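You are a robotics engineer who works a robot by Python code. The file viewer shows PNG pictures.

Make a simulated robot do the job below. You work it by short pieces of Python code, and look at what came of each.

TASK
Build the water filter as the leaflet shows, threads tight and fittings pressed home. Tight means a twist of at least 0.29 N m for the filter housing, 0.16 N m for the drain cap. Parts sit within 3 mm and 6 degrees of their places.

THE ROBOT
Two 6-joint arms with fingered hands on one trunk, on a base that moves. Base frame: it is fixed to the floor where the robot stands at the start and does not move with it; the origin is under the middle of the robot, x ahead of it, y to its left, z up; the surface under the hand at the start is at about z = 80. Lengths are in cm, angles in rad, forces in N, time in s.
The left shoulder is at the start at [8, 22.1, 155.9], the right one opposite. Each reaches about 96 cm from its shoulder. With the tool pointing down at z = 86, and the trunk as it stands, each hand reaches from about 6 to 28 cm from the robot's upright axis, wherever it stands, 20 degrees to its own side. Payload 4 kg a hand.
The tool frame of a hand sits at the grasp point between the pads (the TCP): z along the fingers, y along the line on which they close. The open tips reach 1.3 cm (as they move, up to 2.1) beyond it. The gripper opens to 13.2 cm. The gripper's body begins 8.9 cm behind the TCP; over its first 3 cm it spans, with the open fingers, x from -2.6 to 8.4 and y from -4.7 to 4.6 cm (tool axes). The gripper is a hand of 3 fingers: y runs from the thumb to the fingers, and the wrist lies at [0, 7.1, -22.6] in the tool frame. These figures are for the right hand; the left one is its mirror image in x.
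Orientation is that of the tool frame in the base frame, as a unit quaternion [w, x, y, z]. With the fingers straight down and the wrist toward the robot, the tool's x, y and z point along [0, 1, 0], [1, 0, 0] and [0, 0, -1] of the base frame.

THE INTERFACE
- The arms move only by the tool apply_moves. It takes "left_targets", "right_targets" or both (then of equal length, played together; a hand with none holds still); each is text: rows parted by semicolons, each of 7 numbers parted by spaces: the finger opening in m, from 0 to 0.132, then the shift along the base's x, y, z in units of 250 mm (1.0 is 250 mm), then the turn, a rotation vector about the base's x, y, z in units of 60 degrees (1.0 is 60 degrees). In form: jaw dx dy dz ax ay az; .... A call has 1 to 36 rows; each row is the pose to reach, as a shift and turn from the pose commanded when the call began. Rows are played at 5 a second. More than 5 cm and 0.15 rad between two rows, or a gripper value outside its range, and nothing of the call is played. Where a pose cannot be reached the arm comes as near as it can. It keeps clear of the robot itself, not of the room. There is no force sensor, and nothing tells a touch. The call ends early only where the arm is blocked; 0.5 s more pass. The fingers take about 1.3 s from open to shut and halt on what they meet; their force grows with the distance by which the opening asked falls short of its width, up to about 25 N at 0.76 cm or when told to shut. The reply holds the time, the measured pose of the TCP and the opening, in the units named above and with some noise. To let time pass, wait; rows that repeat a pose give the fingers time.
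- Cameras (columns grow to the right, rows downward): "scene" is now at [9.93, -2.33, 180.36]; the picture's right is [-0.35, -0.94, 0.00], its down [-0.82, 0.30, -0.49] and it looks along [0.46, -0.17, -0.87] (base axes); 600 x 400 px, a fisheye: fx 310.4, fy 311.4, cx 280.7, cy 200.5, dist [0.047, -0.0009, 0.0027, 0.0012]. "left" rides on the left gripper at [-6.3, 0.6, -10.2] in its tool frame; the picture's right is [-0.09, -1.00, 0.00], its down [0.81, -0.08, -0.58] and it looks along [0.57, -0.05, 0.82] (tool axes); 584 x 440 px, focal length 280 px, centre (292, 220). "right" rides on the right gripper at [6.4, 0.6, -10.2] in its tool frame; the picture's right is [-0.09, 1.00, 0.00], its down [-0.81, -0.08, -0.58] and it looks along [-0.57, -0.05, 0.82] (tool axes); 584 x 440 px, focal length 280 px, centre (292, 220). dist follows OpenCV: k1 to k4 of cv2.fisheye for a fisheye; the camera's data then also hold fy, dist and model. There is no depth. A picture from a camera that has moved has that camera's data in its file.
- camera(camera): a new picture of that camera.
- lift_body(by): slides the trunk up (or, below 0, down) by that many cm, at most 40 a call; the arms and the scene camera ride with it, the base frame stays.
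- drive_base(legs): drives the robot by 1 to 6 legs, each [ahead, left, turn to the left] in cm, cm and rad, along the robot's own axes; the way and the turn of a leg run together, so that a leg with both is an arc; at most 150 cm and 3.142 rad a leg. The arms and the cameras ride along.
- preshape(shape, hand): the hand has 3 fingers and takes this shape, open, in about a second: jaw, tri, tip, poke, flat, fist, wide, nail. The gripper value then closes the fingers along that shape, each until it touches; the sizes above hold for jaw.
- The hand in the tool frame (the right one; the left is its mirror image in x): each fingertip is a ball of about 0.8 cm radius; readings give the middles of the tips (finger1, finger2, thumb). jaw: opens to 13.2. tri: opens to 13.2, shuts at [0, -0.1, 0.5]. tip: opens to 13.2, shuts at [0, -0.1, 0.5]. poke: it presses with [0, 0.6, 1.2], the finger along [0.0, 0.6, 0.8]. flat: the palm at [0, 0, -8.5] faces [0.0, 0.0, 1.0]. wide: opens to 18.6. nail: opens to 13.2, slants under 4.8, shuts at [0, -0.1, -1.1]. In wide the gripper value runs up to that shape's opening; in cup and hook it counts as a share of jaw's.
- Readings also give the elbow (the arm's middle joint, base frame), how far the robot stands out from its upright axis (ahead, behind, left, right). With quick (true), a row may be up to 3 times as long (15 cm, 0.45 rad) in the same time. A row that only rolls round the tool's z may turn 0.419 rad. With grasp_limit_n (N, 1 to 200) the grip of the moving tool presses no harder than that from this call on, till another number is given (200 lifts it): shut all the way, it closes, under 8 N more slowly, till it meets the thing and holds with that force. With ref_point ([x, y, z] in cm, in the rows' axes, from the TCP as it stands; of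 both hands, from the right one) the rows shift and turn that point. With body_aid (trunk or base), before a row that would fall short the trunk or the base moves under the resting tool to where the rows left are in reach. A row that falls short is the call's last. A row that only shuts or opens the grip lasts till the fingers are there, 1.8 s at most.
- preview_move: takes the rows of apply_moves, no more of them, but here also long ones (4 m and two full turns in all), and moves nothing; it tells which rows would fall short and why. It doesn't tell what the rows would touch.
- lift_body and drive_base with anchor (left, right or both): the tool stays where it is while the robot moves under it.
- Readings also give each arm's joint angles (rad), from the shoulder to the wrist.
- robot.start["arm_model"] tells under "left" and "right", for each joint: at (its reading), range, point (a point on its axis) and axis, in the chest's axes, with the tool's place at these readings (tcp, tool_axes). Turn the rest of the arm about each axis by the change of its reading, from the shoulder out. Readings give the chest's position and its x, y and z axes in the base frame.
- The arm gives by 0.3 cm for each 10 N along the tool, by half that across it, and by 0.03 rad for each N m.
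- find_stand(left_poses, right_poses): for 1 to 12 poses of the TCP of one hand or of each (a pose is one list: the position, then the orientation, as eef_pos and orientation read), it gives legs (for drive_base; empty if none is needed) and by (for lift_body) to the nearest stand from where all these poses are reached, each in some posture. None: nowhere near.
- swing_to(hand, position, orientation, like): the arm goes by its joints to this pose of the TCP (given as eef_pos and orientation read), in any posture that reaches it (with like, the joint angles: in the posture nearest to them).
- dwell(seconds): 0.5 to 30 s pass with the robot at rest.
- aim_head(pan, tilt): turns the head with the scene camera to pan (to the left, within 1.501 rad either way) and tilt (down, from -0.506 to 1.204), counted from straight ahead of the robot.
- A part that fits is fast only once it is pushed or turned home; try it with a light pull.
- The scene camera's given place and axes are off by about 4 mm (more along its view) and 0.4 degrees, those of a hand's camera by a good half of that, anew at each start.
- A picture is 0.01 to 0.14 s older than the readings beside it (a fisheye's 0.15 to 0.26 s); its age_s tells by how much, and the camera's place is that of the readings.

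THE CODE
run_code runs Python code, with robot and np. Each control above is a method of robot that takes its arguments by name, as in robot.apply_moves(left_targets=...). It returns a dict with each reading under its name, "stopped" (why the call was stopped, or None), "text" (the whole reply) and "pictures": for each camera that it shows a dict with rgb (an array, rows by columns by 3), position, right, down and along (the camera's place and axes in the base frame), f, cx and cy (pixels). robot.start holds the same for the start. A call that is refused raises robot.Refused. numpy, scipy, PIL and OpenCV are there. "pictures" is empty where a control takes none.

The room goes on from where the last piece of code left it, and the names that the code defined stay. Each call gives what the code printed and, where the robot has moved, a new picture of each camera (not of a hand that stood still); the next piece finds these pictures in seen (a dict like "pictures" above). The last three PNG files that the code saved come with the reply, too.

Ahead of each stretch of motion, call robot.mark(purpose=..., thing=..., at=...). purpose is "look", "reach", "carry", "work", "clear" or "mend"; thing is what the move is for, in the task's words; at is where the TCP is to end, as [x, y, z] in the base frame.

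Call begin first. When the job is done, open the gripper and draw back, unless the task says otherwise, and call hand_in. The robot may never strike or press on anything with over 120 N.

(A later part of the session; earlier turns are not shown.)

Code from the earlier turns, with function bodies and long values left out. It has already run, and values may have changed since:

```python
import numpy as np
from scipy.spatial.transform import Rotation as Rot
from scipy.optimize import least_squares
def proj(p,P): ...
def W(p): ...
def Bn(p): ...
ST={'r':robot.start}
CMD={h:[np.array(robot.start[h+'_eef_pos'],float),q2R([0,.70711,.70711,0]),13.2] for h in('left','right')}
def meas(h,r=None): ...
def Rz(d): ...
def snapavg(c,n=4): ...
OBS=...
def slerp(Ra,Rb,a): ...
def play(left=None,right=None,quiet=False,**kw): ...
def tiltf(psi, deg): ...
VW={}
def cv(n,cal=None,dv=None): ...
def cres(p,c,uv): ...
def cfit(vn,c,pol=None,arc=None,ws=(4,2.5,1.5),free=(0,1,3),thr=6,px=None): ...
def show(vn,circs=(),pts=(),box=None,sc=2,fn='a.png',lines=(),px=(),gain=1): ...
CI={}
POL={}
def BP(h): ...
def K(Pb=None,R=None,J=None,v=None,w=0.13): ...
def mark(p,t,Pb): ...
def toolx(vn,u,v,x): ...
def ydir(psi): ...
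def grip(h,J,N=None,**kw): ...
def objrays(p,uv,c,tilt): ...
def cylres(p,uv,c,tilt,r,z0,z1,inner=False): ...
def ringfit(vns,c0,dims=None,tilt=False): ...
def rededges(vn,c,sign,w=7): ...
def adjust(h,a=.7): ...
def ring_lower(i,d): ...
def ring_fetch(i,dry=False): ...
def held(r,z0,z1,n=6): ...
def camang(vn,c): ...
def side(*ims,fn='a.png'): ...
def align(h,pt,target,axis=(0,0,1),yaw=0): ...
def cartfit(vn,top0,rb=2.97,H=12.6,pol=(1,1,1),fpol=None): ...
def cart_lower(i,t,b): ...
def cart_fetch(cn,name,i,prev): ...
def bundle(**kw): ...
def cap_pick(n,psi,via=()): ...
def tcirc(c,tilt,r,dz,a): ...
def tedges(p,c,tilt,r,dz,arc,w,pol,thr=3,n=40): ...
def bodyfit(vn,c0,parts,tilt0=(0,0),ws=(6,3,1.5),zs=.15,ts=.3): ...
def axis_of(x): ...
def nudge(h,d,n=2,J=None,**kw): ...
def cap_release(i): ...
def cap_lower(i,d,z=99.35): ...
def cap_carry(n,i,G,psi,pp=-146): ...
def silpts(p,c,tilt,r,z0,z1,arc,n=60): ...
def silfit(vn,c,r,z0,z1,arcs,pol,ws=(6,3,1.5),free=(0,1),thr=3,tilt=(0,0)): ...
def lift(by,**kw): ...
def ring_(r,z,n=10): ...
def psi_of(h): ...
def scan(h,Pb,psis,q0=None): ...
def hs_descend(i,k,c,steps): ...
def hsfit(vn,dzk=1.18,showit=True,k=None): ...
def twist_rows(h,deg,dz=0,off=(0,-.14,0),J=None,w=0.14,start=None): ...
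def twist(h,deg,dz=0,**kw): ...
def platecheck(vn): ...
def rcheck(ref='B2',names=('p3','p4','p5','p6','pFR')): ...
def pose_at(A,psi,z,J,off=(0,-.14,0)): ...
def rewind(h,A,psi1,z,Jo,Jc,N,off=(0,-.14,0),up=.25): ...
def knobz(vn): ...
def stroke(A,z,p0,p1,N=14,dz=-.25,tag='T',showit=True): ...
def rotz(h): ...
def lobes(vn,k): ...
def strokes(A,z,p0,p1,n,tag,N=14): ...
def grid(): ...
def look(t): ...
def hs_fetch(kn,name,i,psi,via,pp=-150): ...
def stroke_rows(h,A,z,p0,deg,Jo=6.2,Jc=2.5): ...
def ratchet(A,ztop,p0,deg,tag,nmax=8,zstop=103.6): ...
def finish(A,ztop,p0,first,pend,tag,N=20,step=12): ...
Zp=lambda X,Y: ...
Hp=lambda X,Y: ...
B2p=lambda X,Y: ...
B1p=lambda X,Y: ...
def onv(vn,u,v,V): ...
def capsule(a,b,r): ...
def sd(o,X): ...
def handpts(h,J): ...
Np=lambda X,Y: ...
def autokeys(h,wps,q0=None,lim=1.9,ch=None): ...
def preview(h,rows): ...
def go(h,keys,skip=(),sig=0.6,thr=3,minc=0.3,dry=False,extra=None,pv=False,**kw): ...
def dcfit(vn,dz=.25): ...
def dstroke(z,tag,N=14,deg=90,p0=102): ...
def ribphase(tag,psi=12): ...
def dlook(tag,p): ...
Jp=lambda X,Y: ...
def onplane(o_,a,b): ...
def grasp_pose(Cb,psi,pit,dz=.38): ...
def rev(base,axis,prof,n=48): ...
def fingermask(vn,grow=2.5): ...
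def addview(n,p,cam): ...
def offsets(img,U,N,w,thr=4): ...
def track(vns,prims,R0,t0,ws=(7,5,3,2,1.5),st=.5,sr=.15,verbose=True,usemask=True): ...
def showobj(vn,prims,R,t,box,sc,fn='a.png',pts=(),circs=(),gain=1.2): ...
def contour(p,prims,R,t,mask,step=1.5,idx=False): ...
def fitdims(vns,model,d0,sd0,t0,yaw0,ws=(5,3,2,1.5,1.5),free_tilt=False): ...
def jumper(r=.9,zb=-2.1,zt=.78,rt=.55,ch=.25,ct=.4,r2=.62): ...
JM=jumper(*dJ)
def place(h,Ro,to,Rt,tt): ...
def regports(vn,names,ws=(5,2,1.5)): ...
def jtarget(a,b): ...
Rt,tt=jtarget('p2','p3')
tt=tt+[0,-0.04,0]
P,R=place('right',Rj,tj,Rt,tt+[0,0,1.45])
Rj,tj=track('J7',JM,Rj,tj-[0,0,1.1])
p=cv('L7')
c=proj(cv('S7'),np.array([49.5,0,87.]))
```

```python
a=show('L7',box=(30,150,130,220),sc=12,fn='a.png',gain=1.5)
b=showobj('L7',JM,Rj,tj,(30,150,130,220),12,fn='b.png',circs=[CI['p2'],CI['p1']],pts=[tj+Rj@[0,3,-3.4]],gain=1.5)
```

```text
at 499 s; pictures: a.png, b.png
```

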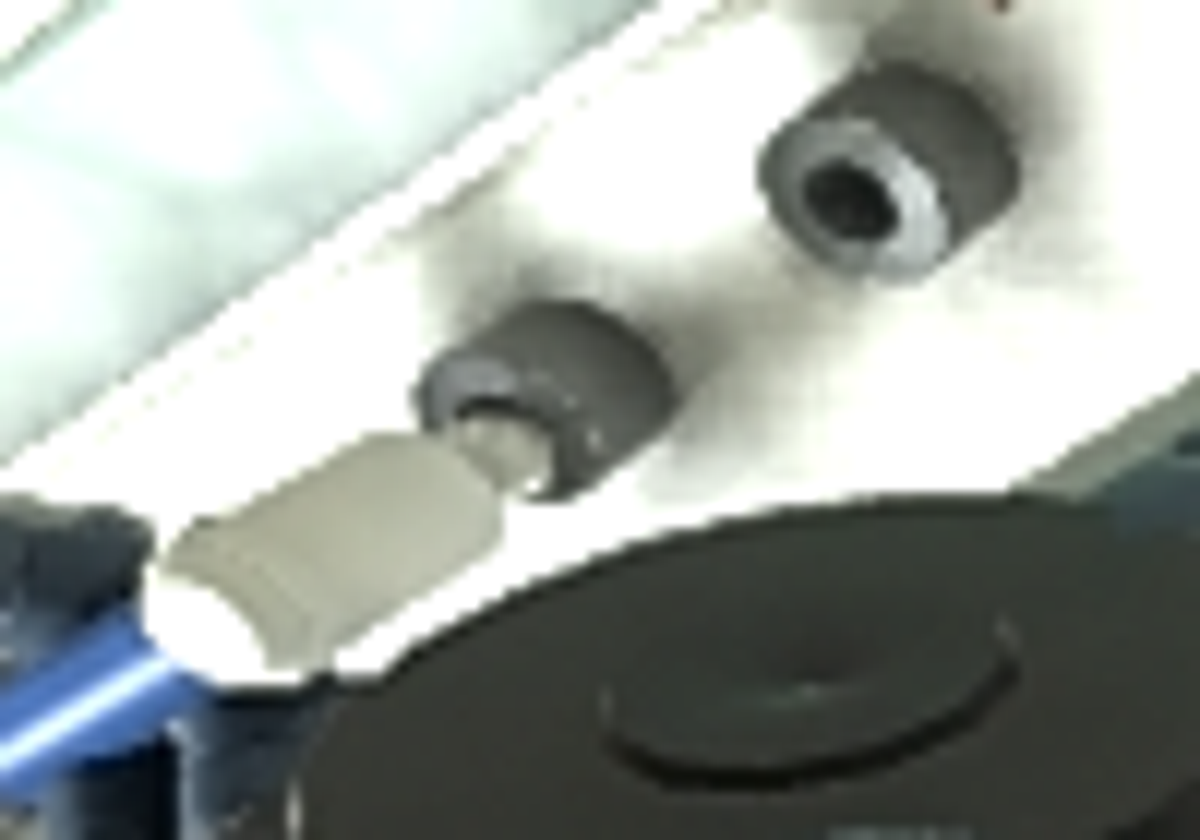

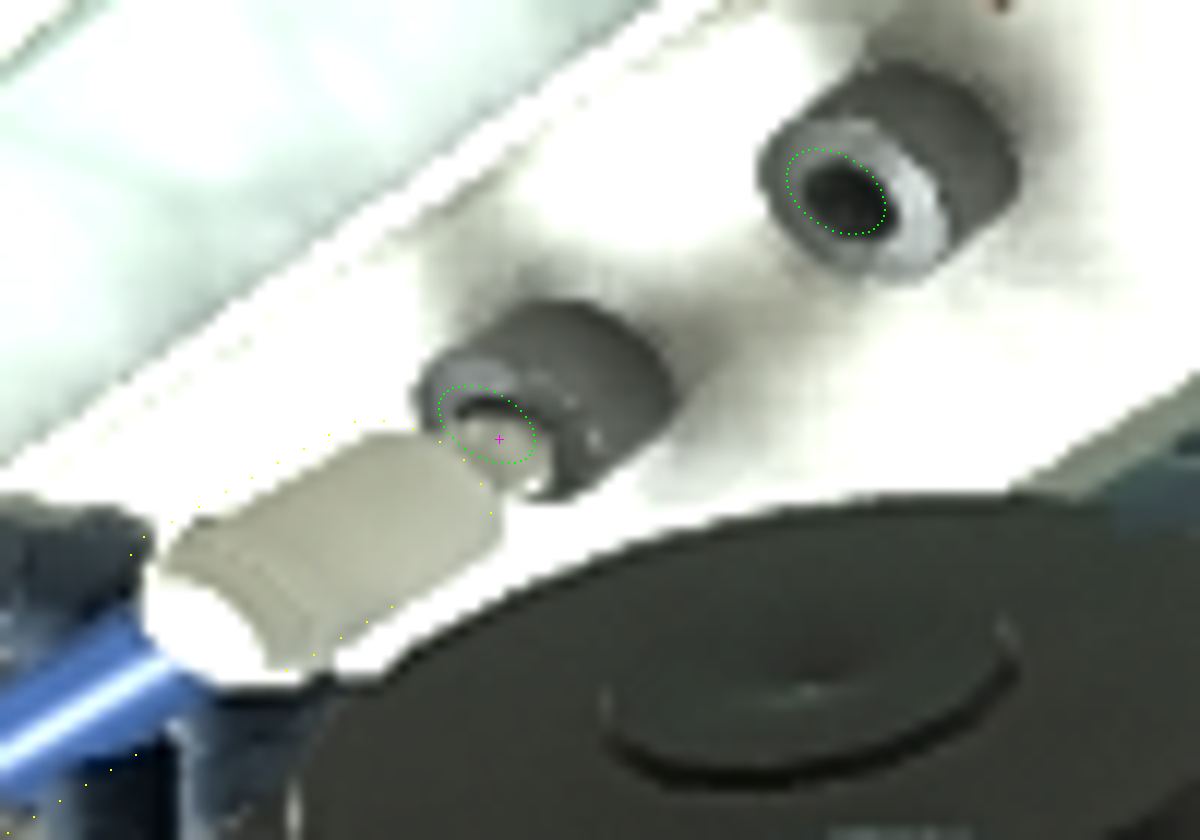

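```python
mark('mend','jumper',BP('right')+[0,0,0.5])
nudge('right',[0,0,0.5],2)
def look(n,prims,R,t,box=(210,50,370,330),sc=3,lbox=None,circs=(),lsc=10):
    addview(n,snapavg('right'),'right');R,t=track(n,prims,R,t)
    ims=[showobj(n,prims,R,t,box,sc,fn=None,circs=circs,gain=1.4)]
    if lbox:
        addview(n+'l',snapavg('left',8),'left');ims.append(show(n+'l',box=lbox,sc=lsc,fn=None,gain=1.4))
    side(*ims);return R,t
Rj,tj=look('J8',JM,Rj,tj,lbox=(35,155,115,215),circs=[CI['p2'],CI['p4']])
print('tips',[np.round(tj+Rj@[0,s*3,-3.4],2) for s in(1,-1)])
```

```text
right at [49.4  -0.45 88.81] err [ 0.03 -0.18 -0.2 ] rot [-0.1  0.   0.4] grip 1.01 q [-0.649, 0.112, 0.0, 1.379, 0.26, -1.841, 0.681]
['J8'] t [49.41 -0.31 88.71] rot [ 1.7 -3.1 -0.2] n 193 med 0.18 mean 0.05
tips [array([49.6 ,  2.79, 85.41]), array([49.58, -3.21, 85.22])]
at 500 s; pictures: scene, a.png
```

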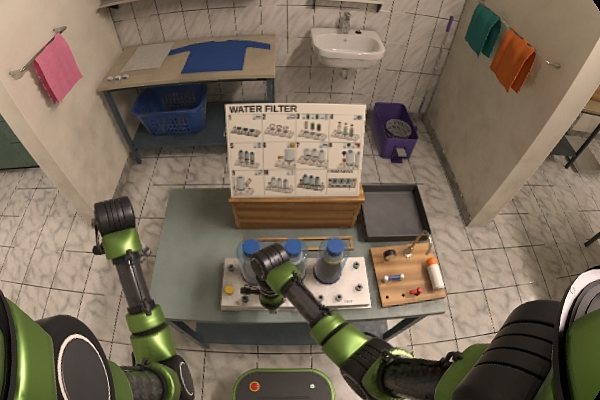

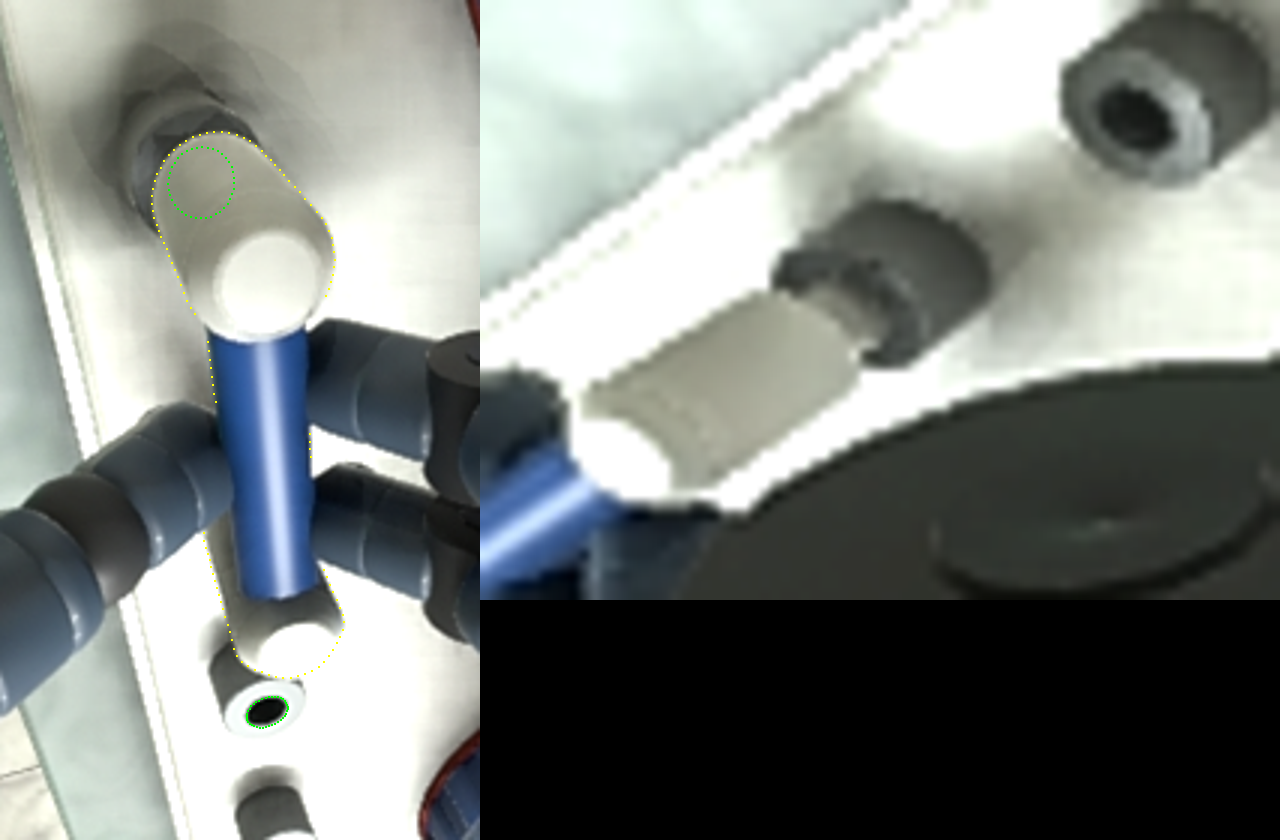

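```python
Rt,tt=jtarget('p2','p3')
P1,R1=place('right',Rj,tj,Rt,np.r_[tt[:2],88.6])
P2,R2=place('right',Rj,tj,Rt,np.r_[tt[:2],87.8])
print(BP('right'),P1,P2)
# part of the present sideways error is the arm's give, which goes when the stems slide freely
P1=P1-[0,0.06,0.05];P2=P2-[0,0.06,0.05]
mark('work','jumper',P2)
go('right',[K(P1,R1,v=0.3),K(P2,R2,v=0.3)],skip=('p2','p3'))
Rj,tj=look('J9',JM,Rj,np.r_[tt[:2],88.0],lbox=(35,155,115,215),circs=[CI['p2'],CI['p4']])
```

```text
[49.369 -0.266 89.01 ] [49.513 -0.23  88.905] [49.513 -0.23  88.105]
right 6 rows; margins [1.22 1.29 1.22 2.59 0.14 2.32] err 0.0002 jump 0.04 bad [] end q [-0.64  0.17  0.    1.27  0.27 -1.86  0.68]
  clearance {'H2': (2.1, 2, 6), 'H1': (1.9, 5, 2), 'plate': (2.6, 5, 8)}
  right at [49.63 -0.33 88.18] err [ 0.12 -0.04  0.12] rot [-0.1 -0.4  0.2] grip 0.99 q [-0.648, 0.162, 0.0, 1.29, 0.265, -1.859, 0.688]
['J9'] t [49.61 -0.35 88.06] rot [ 1.3 -0.  -0.1] n 187 med 0.17 mean 0.06
at 501 s; pictures: scene, right, a.png
```

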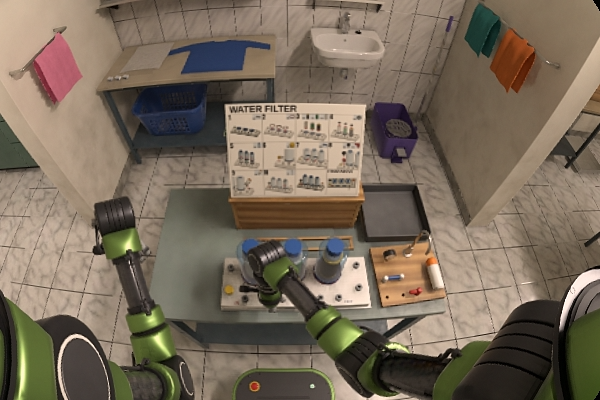

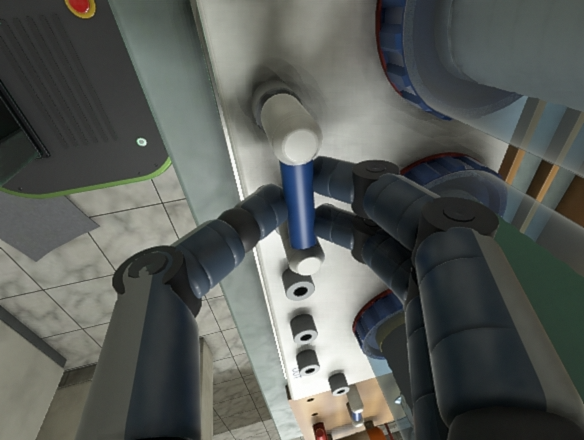

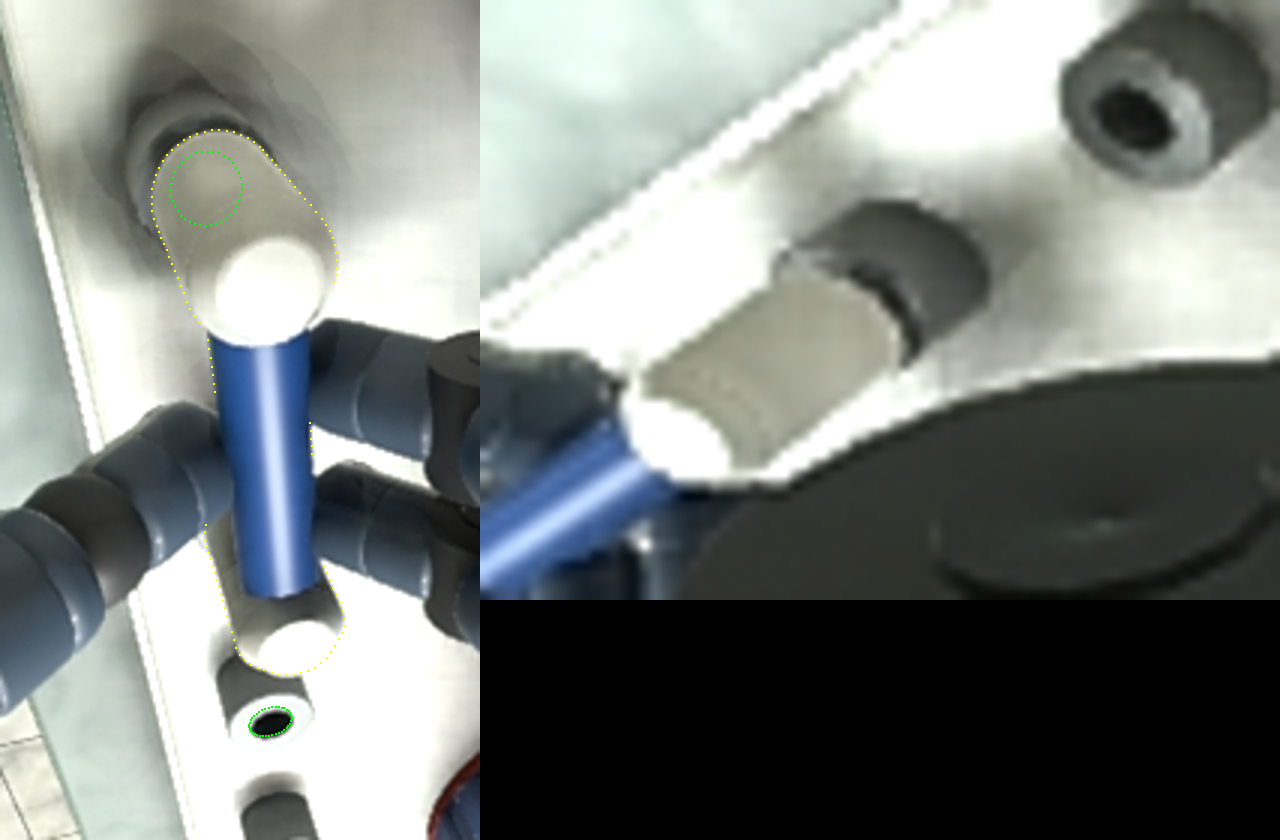

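```python
mark('work','jumper',BP('right')-[0,0,0.5])
nudge('right',[-0.03,0.03,-0.5],3)
Rj,tj=look('J10',JM,Rj,tj-[0,0,.15],lbox=(35,155,115,215),circs=[CI['p2'],CI['p4']])
```

```text
right at [49.57 -0.26 87.85] err [0.09 0.   0.29] rot [-0.2 -0.5  0.1] grip 1.0 q [-0.649, 0.164, 0.0, 1.278, 0.264, -1.847, 0.689]
['J10'] t [49.66 -0.32 87.68] rot [-1.  -0.7 -0.1] n 189 med 0.20 mean 0.07
at 502 s; pictures: scene, a.png
```

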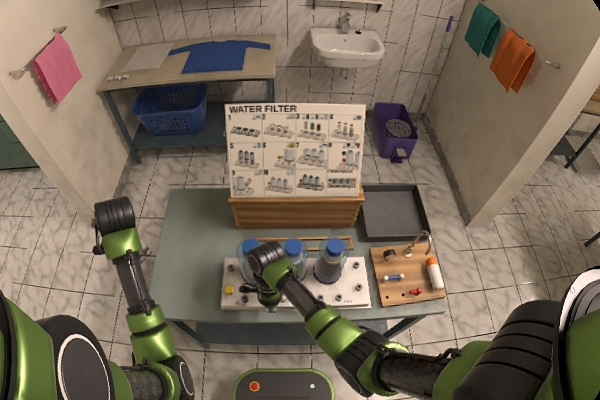

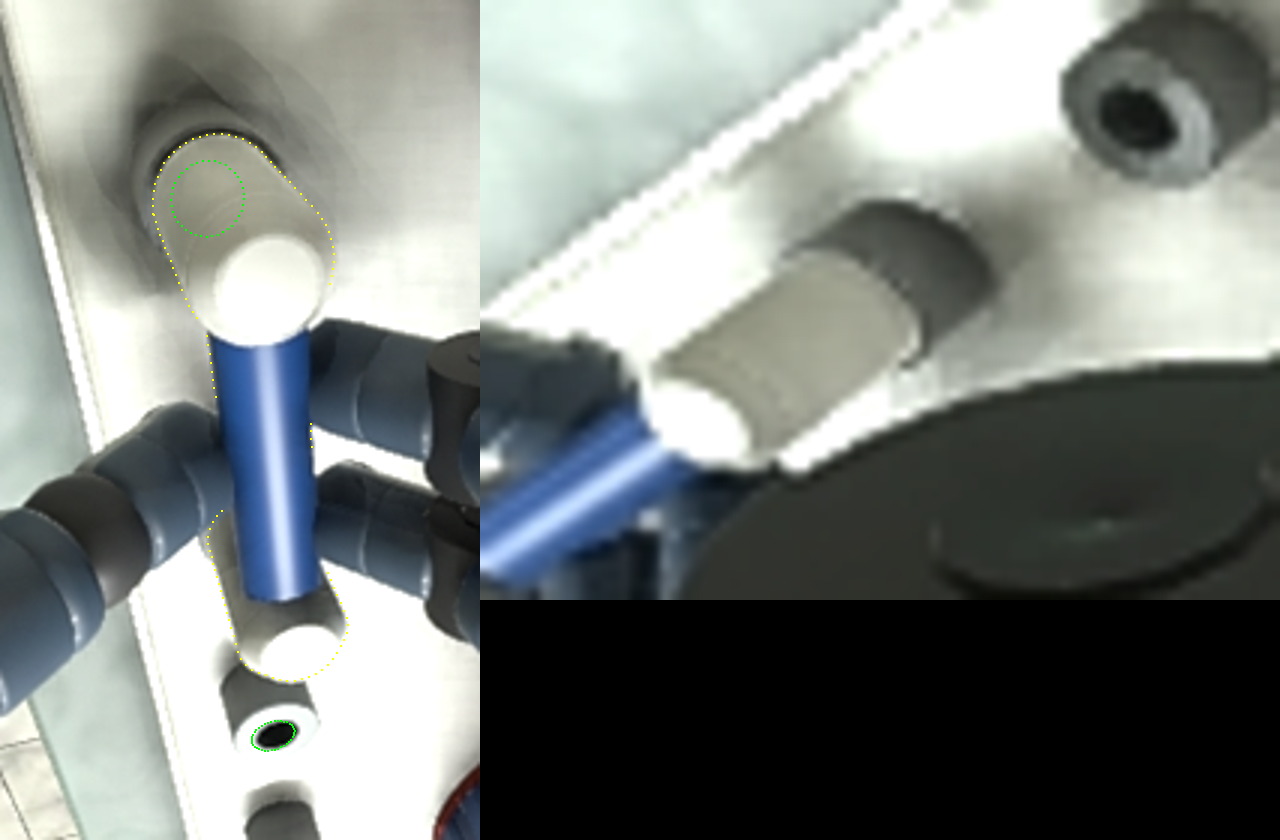

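```python
nudge('right',[0,0,-0.3],2)
Rj,tj=look('J11',JM,Rj,tj,lbox=(35,155,115,215),circs=[CI['p2'],CI['p4']])
import shutil;shutil.copy('a.png','b.png')
mark('work','jumper',BP('right')+[0,0,0.9])
nudge('right',[0.03,0,0.95],3)
Rj,tj=look('J12',JM,Rj,tj,lbox=(35,155,115,215),circs=[CI['p2'],CI['p4']])
```

```text
right at [49.45 -0.28 87.82] err [-0.03 -0.02  0.56] rot [-0.2 -0.5 -0. ] grip 1.04 q [-0.649, 0.166, 0.0, 1.274, 0.264, -1.845, 0.686]
['J11'] t [49.66 -0.34 87.69] rot [-0.6 -0.5 -0. ] n 188 med 0.18 mean 0.06
  right at [49.55 -0.22 87.93] err [ 0.04  0.04 -0.28] rot [-0.2 -0.3  0.2] grip 0.98 q [-0.648, 0.161, 0.0, 1.286, 0.265, -1.855, 0.688]
['J12'] t [49.59 -0.24 87.8 ] rot [-1.1 -0.7 -0.2] n 179 med 0.21 mean 0.07
at 503 s; pictures: scene, b.png, a.png
```

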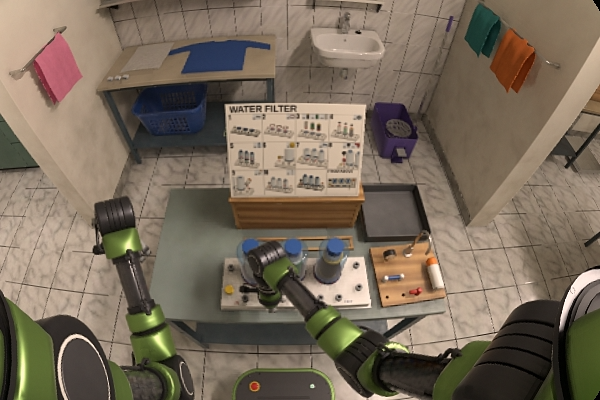

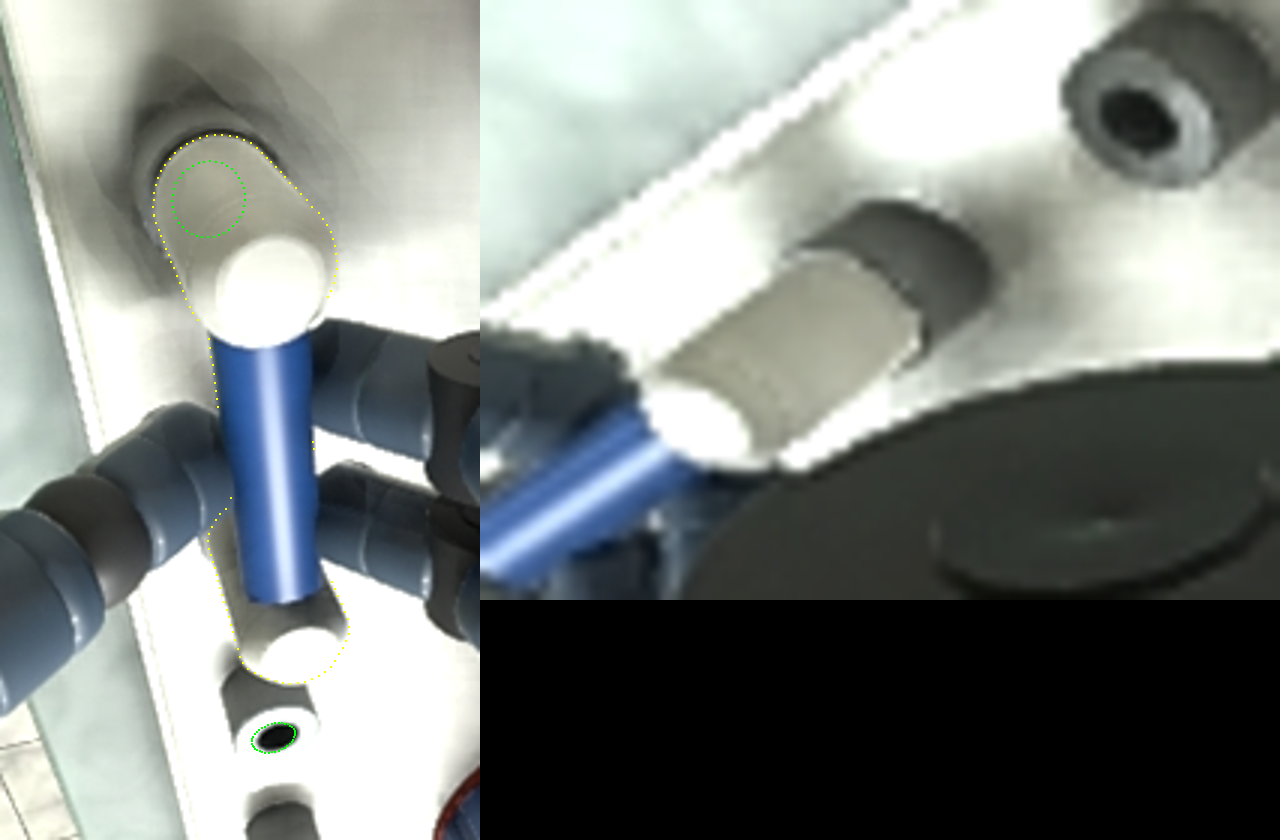

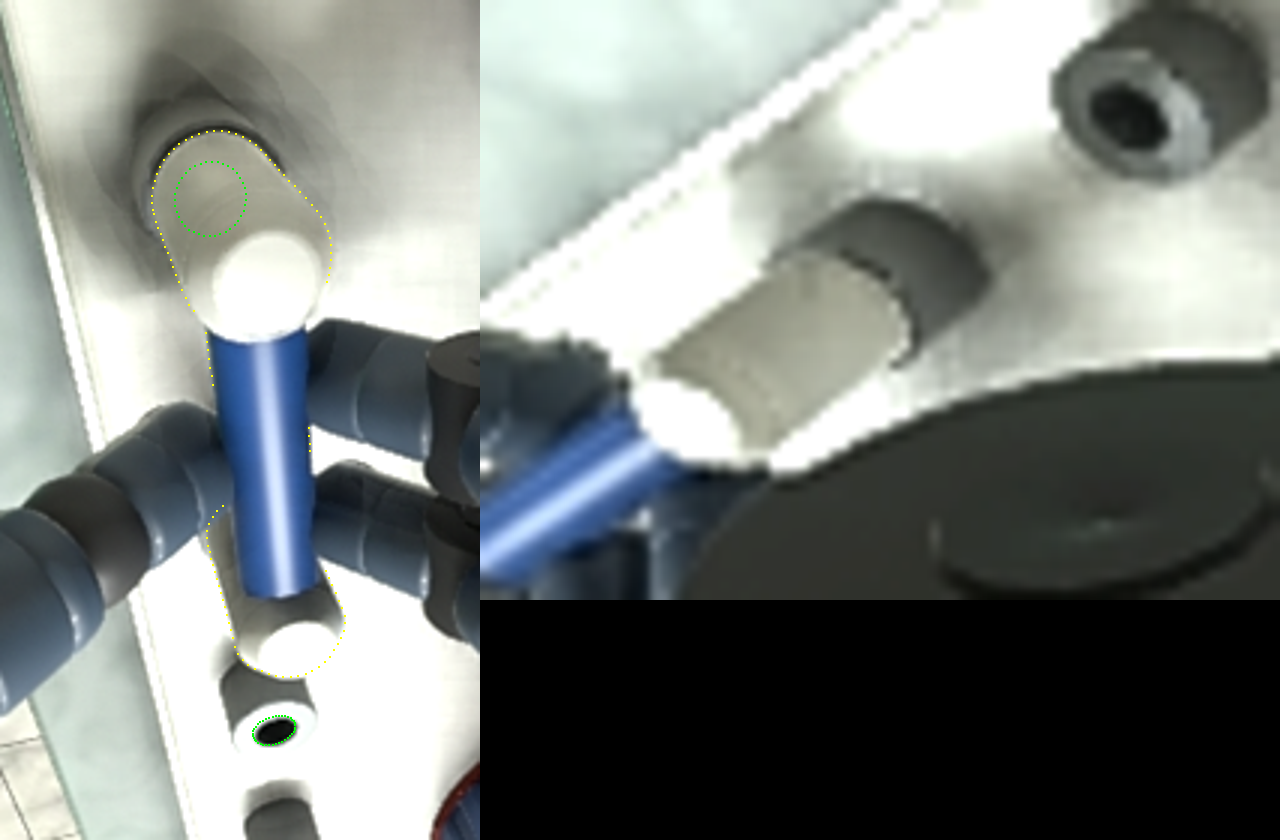

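```python
OBS['jA']=capsule((49.55,-3.28,87.7),(49.57,2.72,87.7),0.95)
OBS['jA1']=('cyl',49.57,2.72,0.95,84,88.6);OBS['jA2']=('cyl',49.55,-3.28,0.95,84,88.6)
Pg,Rg=grasp_pose([55.58,-41.2,84.15],3.3,22);print(Pg)
P0=BP('right');R0=CMD['right'][1]
keys=[K(P0+[0,0,-0.6],None,0.0,v=0.4),K(P0+[0,0,-0.45],None,2.8,v=0.3),K(P0+[-0.8,0,3.6],None,2.8,v=2),K((48.3,-12,92.5),tiltf(0,22),2.8),K((48.6,-29,92.5),tiltf(2,22),2.8),K(Pg+[-1.8,0,6.5],Rg,2.8),K(Pg+[-0.6,0,2.8],Rg,2.8,v=1.5)]
rows=go('right',keys,dry=True,pv=True,skip=('jA',))
print(len(rows))
for r in rows[:8]:print(np.round(Bn(r[0]),2),round(r[2],2))
```

```text
[ 55.438 -41.208  84.502]
right 20 rows; margins [1.22 0.94 0.74 2.58 0.05 2.3 ] err 0.0002 jump 0.15 bad [] end q [ 0.41  0.07  0.    1.38 -0.14 -1.73 -0.48]
  clearance {'plate': (2.1, 2, 8), 'H2': (1.2, 6, 6), 'H1': (1.6, 3, 2), 'p2': (1.2, 1, 0), 'p3': (1.3, 1, 4), 'jA1': (0.3, 1, 0), 'jA2': (0.2, 0, 4), 'H3': (2.0, 10, 1), 'jB': (1.4, 19, 8)}
20
[49.51 -0.26 88.09] 0.0
[49.51 -0.26 87.81] 0.17
[49.5  -0.26 87.74] 1.22
[49.38 -0.26 88.4 ] 2.48
[49.06 -0.33 90.03] 2.79
[48.75 -1.42 91.49] 2.8
[48.56 -4.65 92.05] 2.8
[48.42 -8.58 92.29] 2.8
at 503 s; pictures: scene
```

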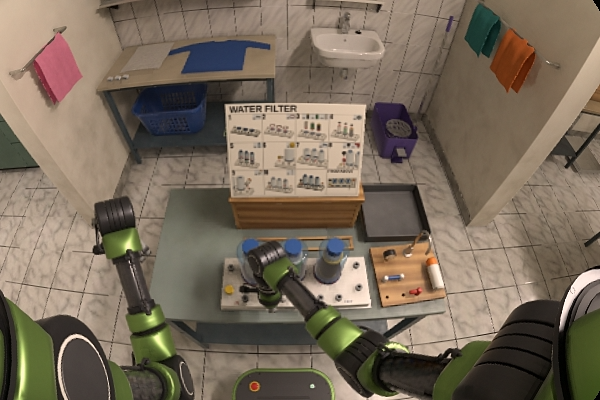

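```python
mark('clear','jumper',P0+[-0.8,0,3.6])
play(right=[(W(P0+[0,0,-0.35]),R0,0.0),(W(P0+[0,0,-0.65]),R0,0.0),(W(P0+[0,0,-0.55]),R0,1.6),(W(P0+[0,0,-0.3]),R0,2.8)])
Rj,tj=look('J13',JM,Rj,tj,lbox=(35,155,115,215),circs=[CI['p2'],CI['p4']])
```

```text
right at [49.73 -0.37 87.8 ] err [ 0.21 -0.11 -0.11] rot [-0.3 -0.6  0.1] grip 2.77 q [-0.648, 0.164, 0.0, 1.281, 0.264, -1.848, 0.686]
['J13'] t [49.54 -0.3  87.79] rot [ 0.3 -0.4 -0.2] n 243 med 0.21 mean 0.04
at 505 s; pictures: scene, right, a.png
```

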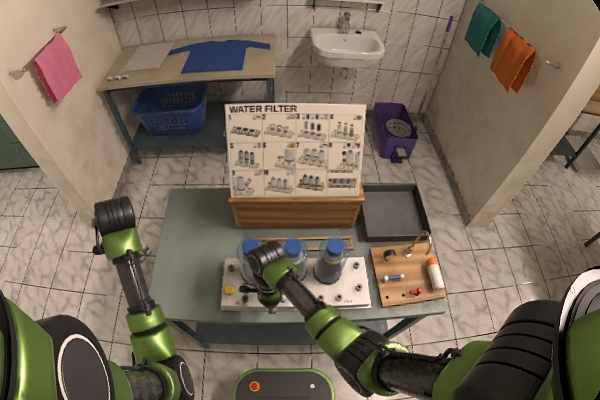

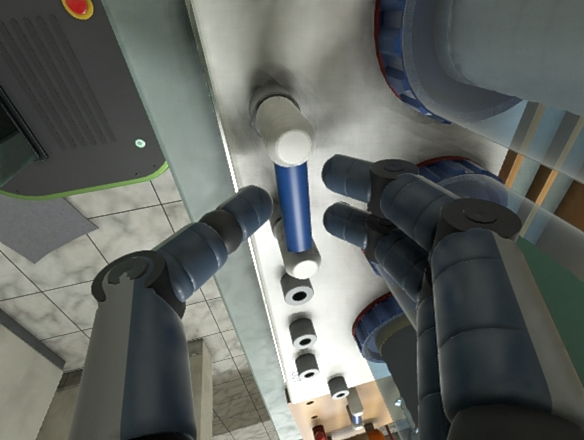

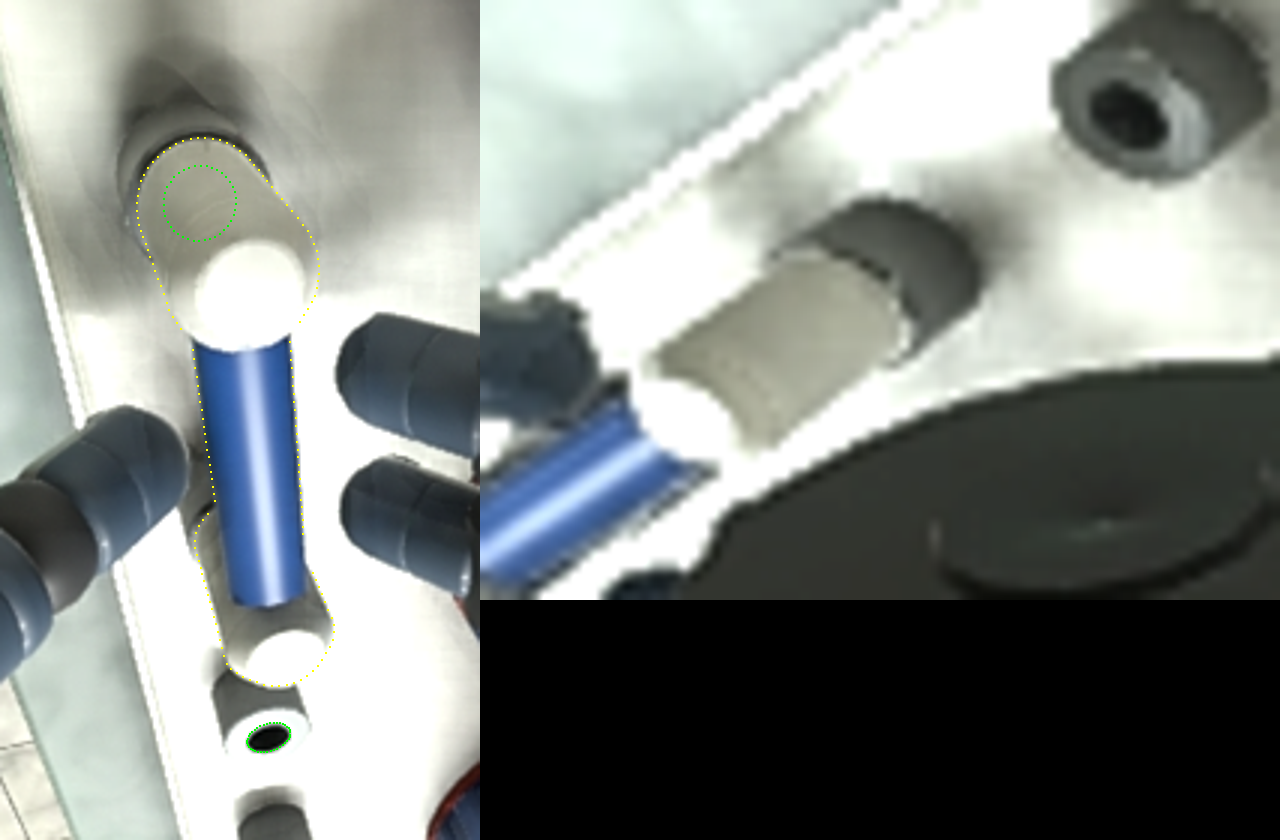

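```python
P0=BP('right')
keys=[K(P0+[-0.9,0,3.6],None,2.8,v=2),K((48.2,-12,92.5),tiltf(0,22),2.8),K((48.6,-29,92.5),tiltf(2,22),2.8),K(Pg+[-1.8,0,6.5],Rg,2.8),K(Pg+[-0.6,0,2.8],Rg,2.8,v=1.5)]
mark('reach','jumper',Pg)
go('right',keys,pv=True,skip=('jA','jA1','jA2'))
Rb,tb=look('K1',JM,Rz(3.2),np.array([55.58,-41.2,84.15]),box=(200,50,380,330))
```

```text
right 17 rows; margins [1.22 0.94 0.74 2.58 0.05 2.3 ] err 0.0002 jump 0.15 bad [] end q [ 0.41  0.07  0.    1.38 -0.14 -1.73 -0.48]
  clearance {'plate': (2.7, 0, 8), 'H2': (1.4, 3, 6), 'H1': (1.6, 0, 2), 'p2': (2.3, 0, 0), 'p3': (2.4, 0, 8), 'H3': (2.0, 6, 5), 'jB': (1.4, 16, 8)}
  right at [ 54.91 -41.36  87.2 ] err [ 0.07 -0.16 -0.1 ] rot [-0.2 -0.3  0.3] grip 2.8 q [0.415, 0.058, 0.0, 1.393, -0.145, -1.721, -0.487]
['K1'] t [ 55.61 -41.04  84.24] rot [ 0.1 -0.1  3.3] n 227 med 0.16 mean -0.00
at 509 s; pictures: scene, right, a.png
```

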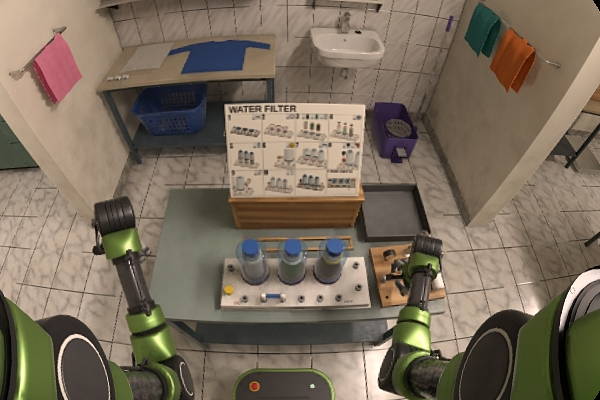

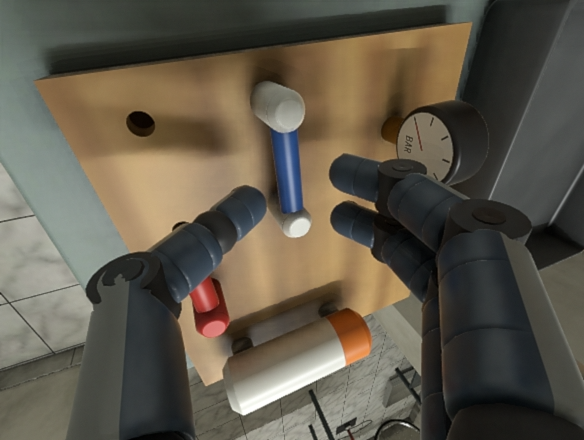

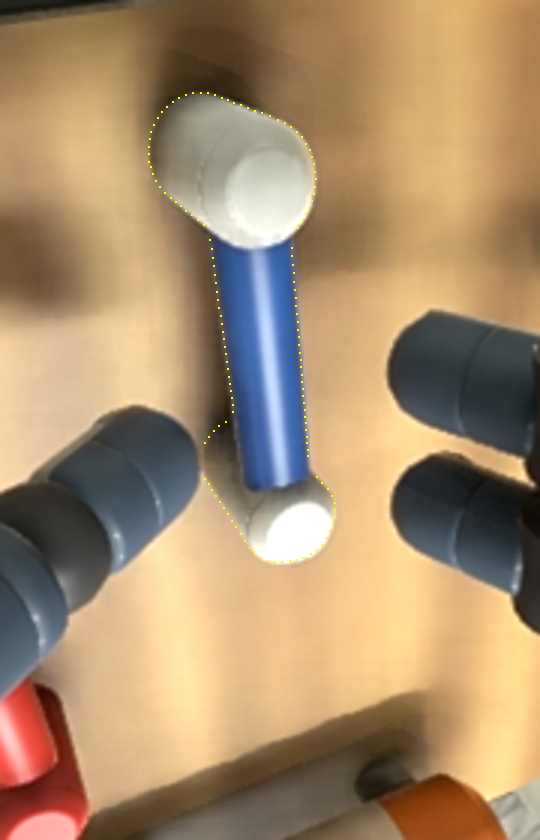

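```python
Pg,Rg=grasp_pose([55.61,-41.07,84.2],3.3,22);Pg=Pg+[-0.05,0.14,0.08]
OBS.pop('jB')
go('right',[K(Pg,Rg,2.8,v=1.2)])
addview('K2',snapavg('right'),'right');Rb,tb=track('K2',JM,Rb,tb)
Pm,Rm=meas('right');print('tube in tool',np.round(Rm.T@(W(tb)-Pm),2))
grip('right',0.0,N=20)
w=ST['r']['right_grip_width']
if 0.7<w<1.3:
    mark('carry','jumper',[49.4,-12.3,88.1])
    go('right',[K(Pg+[0,0,1.6],v=0.8),K(Pg+[0,0,4],v=1.5)],extra=None)
    Rb,tb=look('K3',JM,Rb,tb+[0,0,4],box=(200,50,380,330))
    Pm,Rm=meas('right');print('tube in tool',np.round(Rm.T@(W(tb)-Pm),2))
```

```text
right 5 rows; margins [1.46 1.22 1.2  2.72 0.29 2.53] err 0.0000 jump 0.04 bad [] end q [ 0.4   0.1   0.    1.26 -0.14 -1.64 -0.45]
  clearance {'board': (0.5, 4, 8), 'bench': (2.5, 4, 8)}
  right at [ 55.44 -41.03  84.58] err [ 0.02 -0.09 -0.05] rot [-0.2 -0.3  0.3] grip 2.8 q [0.403, 0.089, 0.0, 1.276, -0.14, -1.639, -0.463]
['K2'] t [ 55.54 -41.14  84.15] rot [ 0.  -0.1  3.4] n 268 med 0.13 mean -0.01
tube in tool [-0.11 -0.08  0.43]
  right at [ 55.4  -41.04  84.57] err [-0.02 -0.1  -0.06] rot [-0.1 -0.   0.3] grip 1.18 q [0.403, 0.091, 0.0, 1.272, -0.141, -1.641, -0.463]
right 6 rows; margins [1.47 1.22 1.15 2.72 0.24 2.53] err 0.0002 jump 0.04 bad [] end q [ 0.4   0.07  0.    1.41 -0.14 -1.77 -0.47]
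  clearance {'board': (1.2, 0, 8)}
  right at [ 55.68 -40.99  88.61] err [ 0.26 -0.05 -0.02] rot [-0.  -0.3  0.4] grip 1.17 q [0.401, 0.061, 0.0, 1.429, -0.141, -1.765, -0.48]
['K3'] t [ 55.66 -40.85  88.37] rot [ 0.4 -5.4  3. ] n 199 med 0.11 mean 0.02
tube in tool [ 0.14 -0.1   0.21]
at 515 s; pictures: scene, right, a.png
```

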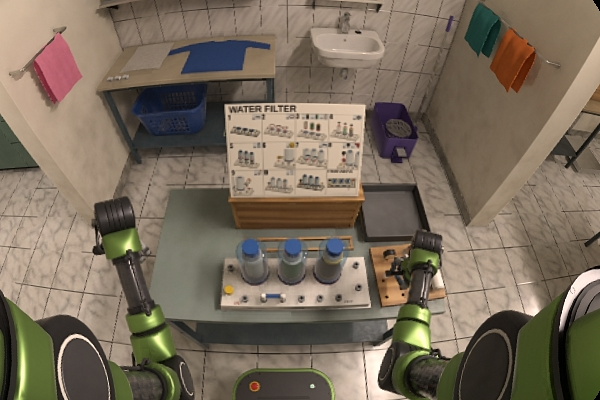

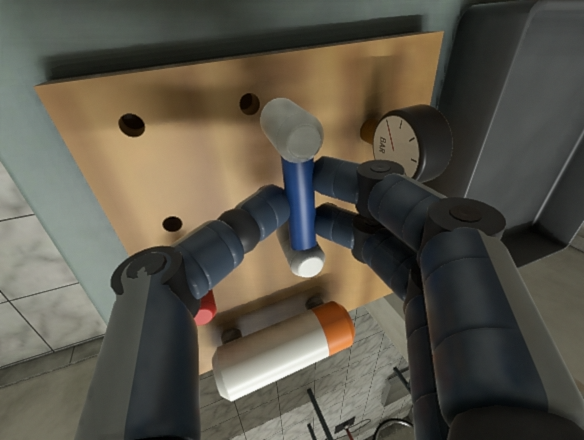

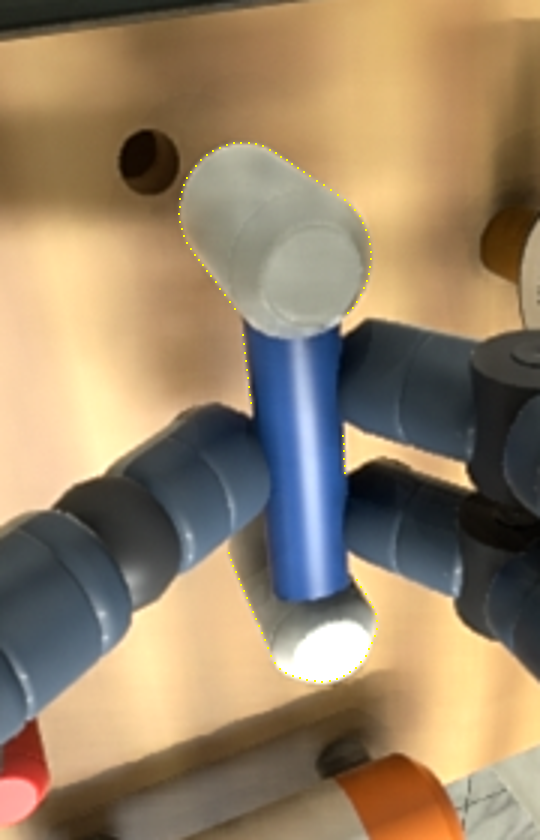

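```python
def heldpts(h,Ro,to,pts):
    Pm,Rm=meas(h);return np.array([np.r_[Rm.T@(W(to+Ro@np.array(p[:3],float))-Pm),p[3]] for p in pts])
JH=heldpts('right',Rb,tb,[(0,s*3,z,r) for s in(1,-1) for z,r in((-2.9,.55),(-1.4,.95),(0,.95))])
Rt,tt=jtarget('p4','p5');tt[2]=87.8
P,R=place('right',Rb,tb,Rt,tt+[0,0,1.75]);P=P+[0.2,0.05,0.05]*np.array([1,1,1]);print(P)
P0=BP('right')
keys=[K(P0+[-2.2,2.5,2.8],None,v=2.5),K((49.0,-29,92.3),tiltf(1.5,21)),K((48.9,-16,92.0),slerp(tiltf(0,21),R,.6)),K(P+[0,0,1.4],R,v=2),K(P,R,v=0.8)]
rows=go('right',keys,pv=True,dry=True,extra=JH)
```

```text
[ 49.485 -12.317  89.857]
right 14 rows; margins [1.48 0.97 0.78 2.71 0.04 2.53] err 0.0002 jump 0.14 bad [] end q [-0.38 -0.06  0.    1.6   0.15 -1.92  0.4 ]
  clearance {'H3': (1.5, 8, 6), 'p6': (2.6, 8, 22), 'p5': (0.5, 13, 22), 'p4': (0.5, 13, 19), 'H2': (2.3, 12, 2), 'plate': (2.2, 13, 19)}
at 515 s; pictures: scene
```

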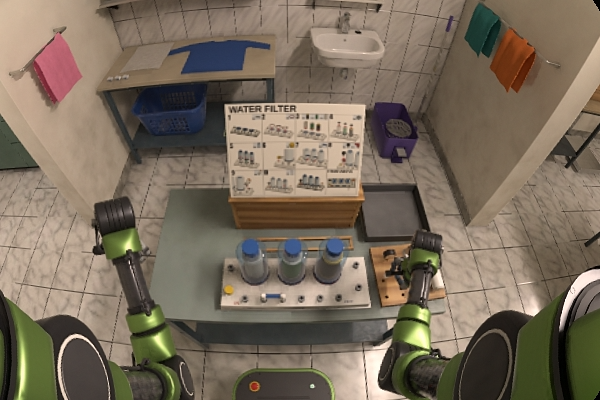

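```python
play(right=rows)
Rb,tb=look('K4',JM,Rt,tt+[0,0,1.75],box=(200,50,380,330),circs=[CI['p4'],CI['p5'],CI['p6'],CI['pFR']],lbox=(0,185,70,245))
print('tips',[np.round(tb+Rb@[0,s*3,-3.4],2) for s in(1,-1)],CI['p4'],CI['p5'])
```

```text
right at [ 49.66 -12.3   89.88] err [0.18 0.02 0.02] rot [ 0.2 -0.5  0. ] grip 1.18 q [-0.382, -0.07, 0.0, 1.616, 0.148, -1.918, 0.396]
['K4'] t [ 49.75 -12.39  89.63] rot [ 0.5 -2.  -0.8] n 175 med 0.24 mean 0.08
tips [array([49.91, -9.37, 86.26]), array([ 49.83, -15.37,  86.21])] [49.522 -9.283 85.626  0.503] [ 49.498 -15.277  85.625   0.507]
at 518 s; pictures: scene, right, a.png
```

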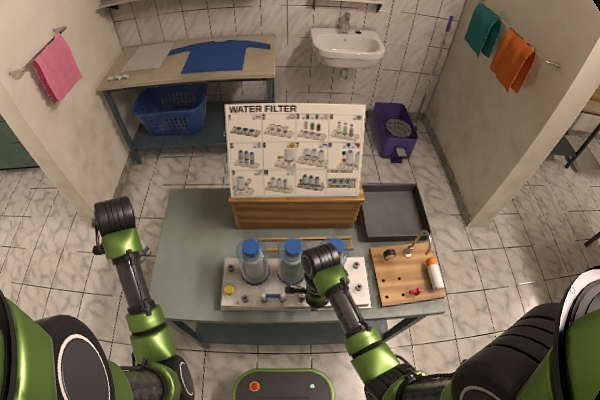

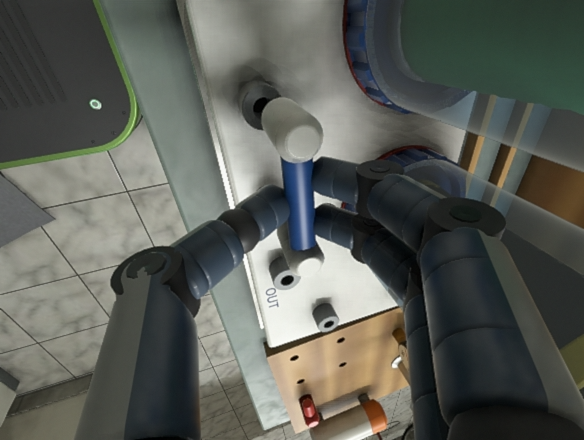

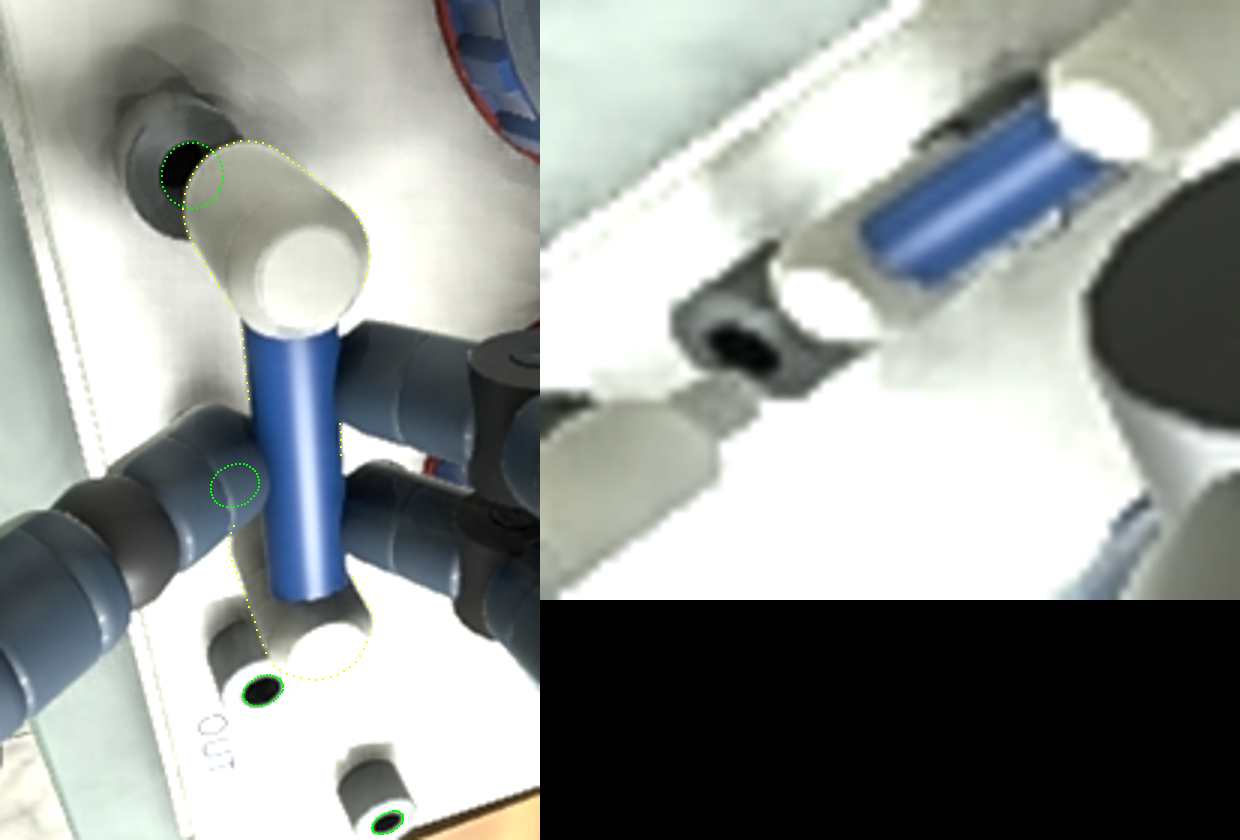

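```python
def localreg(vn,names,arcs={},ws=(3,2,1.5),sr=.004,st=.12):
    """shift/turn one view a little so that the named port holes fall on their edges"""
    D=[]
    for n in names:
        c,E,rms=cfit(vn,CI[n],pol=POL.get(n),ws=ws,arc=arcs.get(n),free=(0,1));print('  ',vn,n,np.round(c[:2]-CI[n][:2],2),len(E),round(rms,2))
        if len(E)>=10 and rms<.5:D.append((n,E))
    sg=np.r_[np.ones(3)*st,np.ones(3)*sr]
    f=lambda d:np.r_[np.concatenate([cres(cv(vn,dv=d),CI[n],E)*np.sqrt(8/len(E)) for n,E in D])/.3,d/sg]
    if D:VW[vn]['dv']=least_squares(f,np.zeros(6)).x
    print('  dv',np.round(VW[vn]['dv'],4))
localreg('K4',['p4','p6','pFR'])
localreg('K4l',['p4','p1'])
JS=JM+[rev((0,s*3,0),(0,0,1),[(-3.4,.46),(-2.1,.46)]) for s in(1,-1)]
Rb,tb=track('K4',JM,Rb,tb)
print('tips',[np.round(tb+Rb@[0,s*3,-3.4],2) for s in(1,-1)])
a=showobj('K4',JM,Rb,tb,(230,70,330,170),6,fn=None,circs=[CI['p4']],gain=1.5)
U=contour(cv('K4l'),JS,Rb,tb,None,1.0)[2]
b=show('K4l',circs=[CI['p4']],box=(0,205,40,245),sc=16,fn=None,px=[proj(cv('K4l'),np.concatenate(JS)@Rb.T+tb)],gain=1.2)
side(a,b)
```

```text
   K4 p4 [-0.04  0.01] 27 0.22
   K4 p6 [-0.04  0.01] 48 0.25
   K4 pFR [-0.06  0.01] 48 0.37
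  dv [ 0.016 -0.025  0.026 -0.001  0.001  0.   ]
   K4l p4 [ 0.15 -0.01] 39 0.23
   K4l p1 [0.13 0.03] 48 0.19
  dv [-0.054 -0.01  -0.021  0.002 -0.001  0.   ]
['K4'] t [ 49.79 -12.4   89.62] rot [ 0.4 -2.1 -0.8] n 173 med 0.23 mean 0.08
tips [array([49.95, -9.38, 86.24]), array([ 49.87, -15.38,  86.2 ])]
at 518 s; pictures: a.png
```

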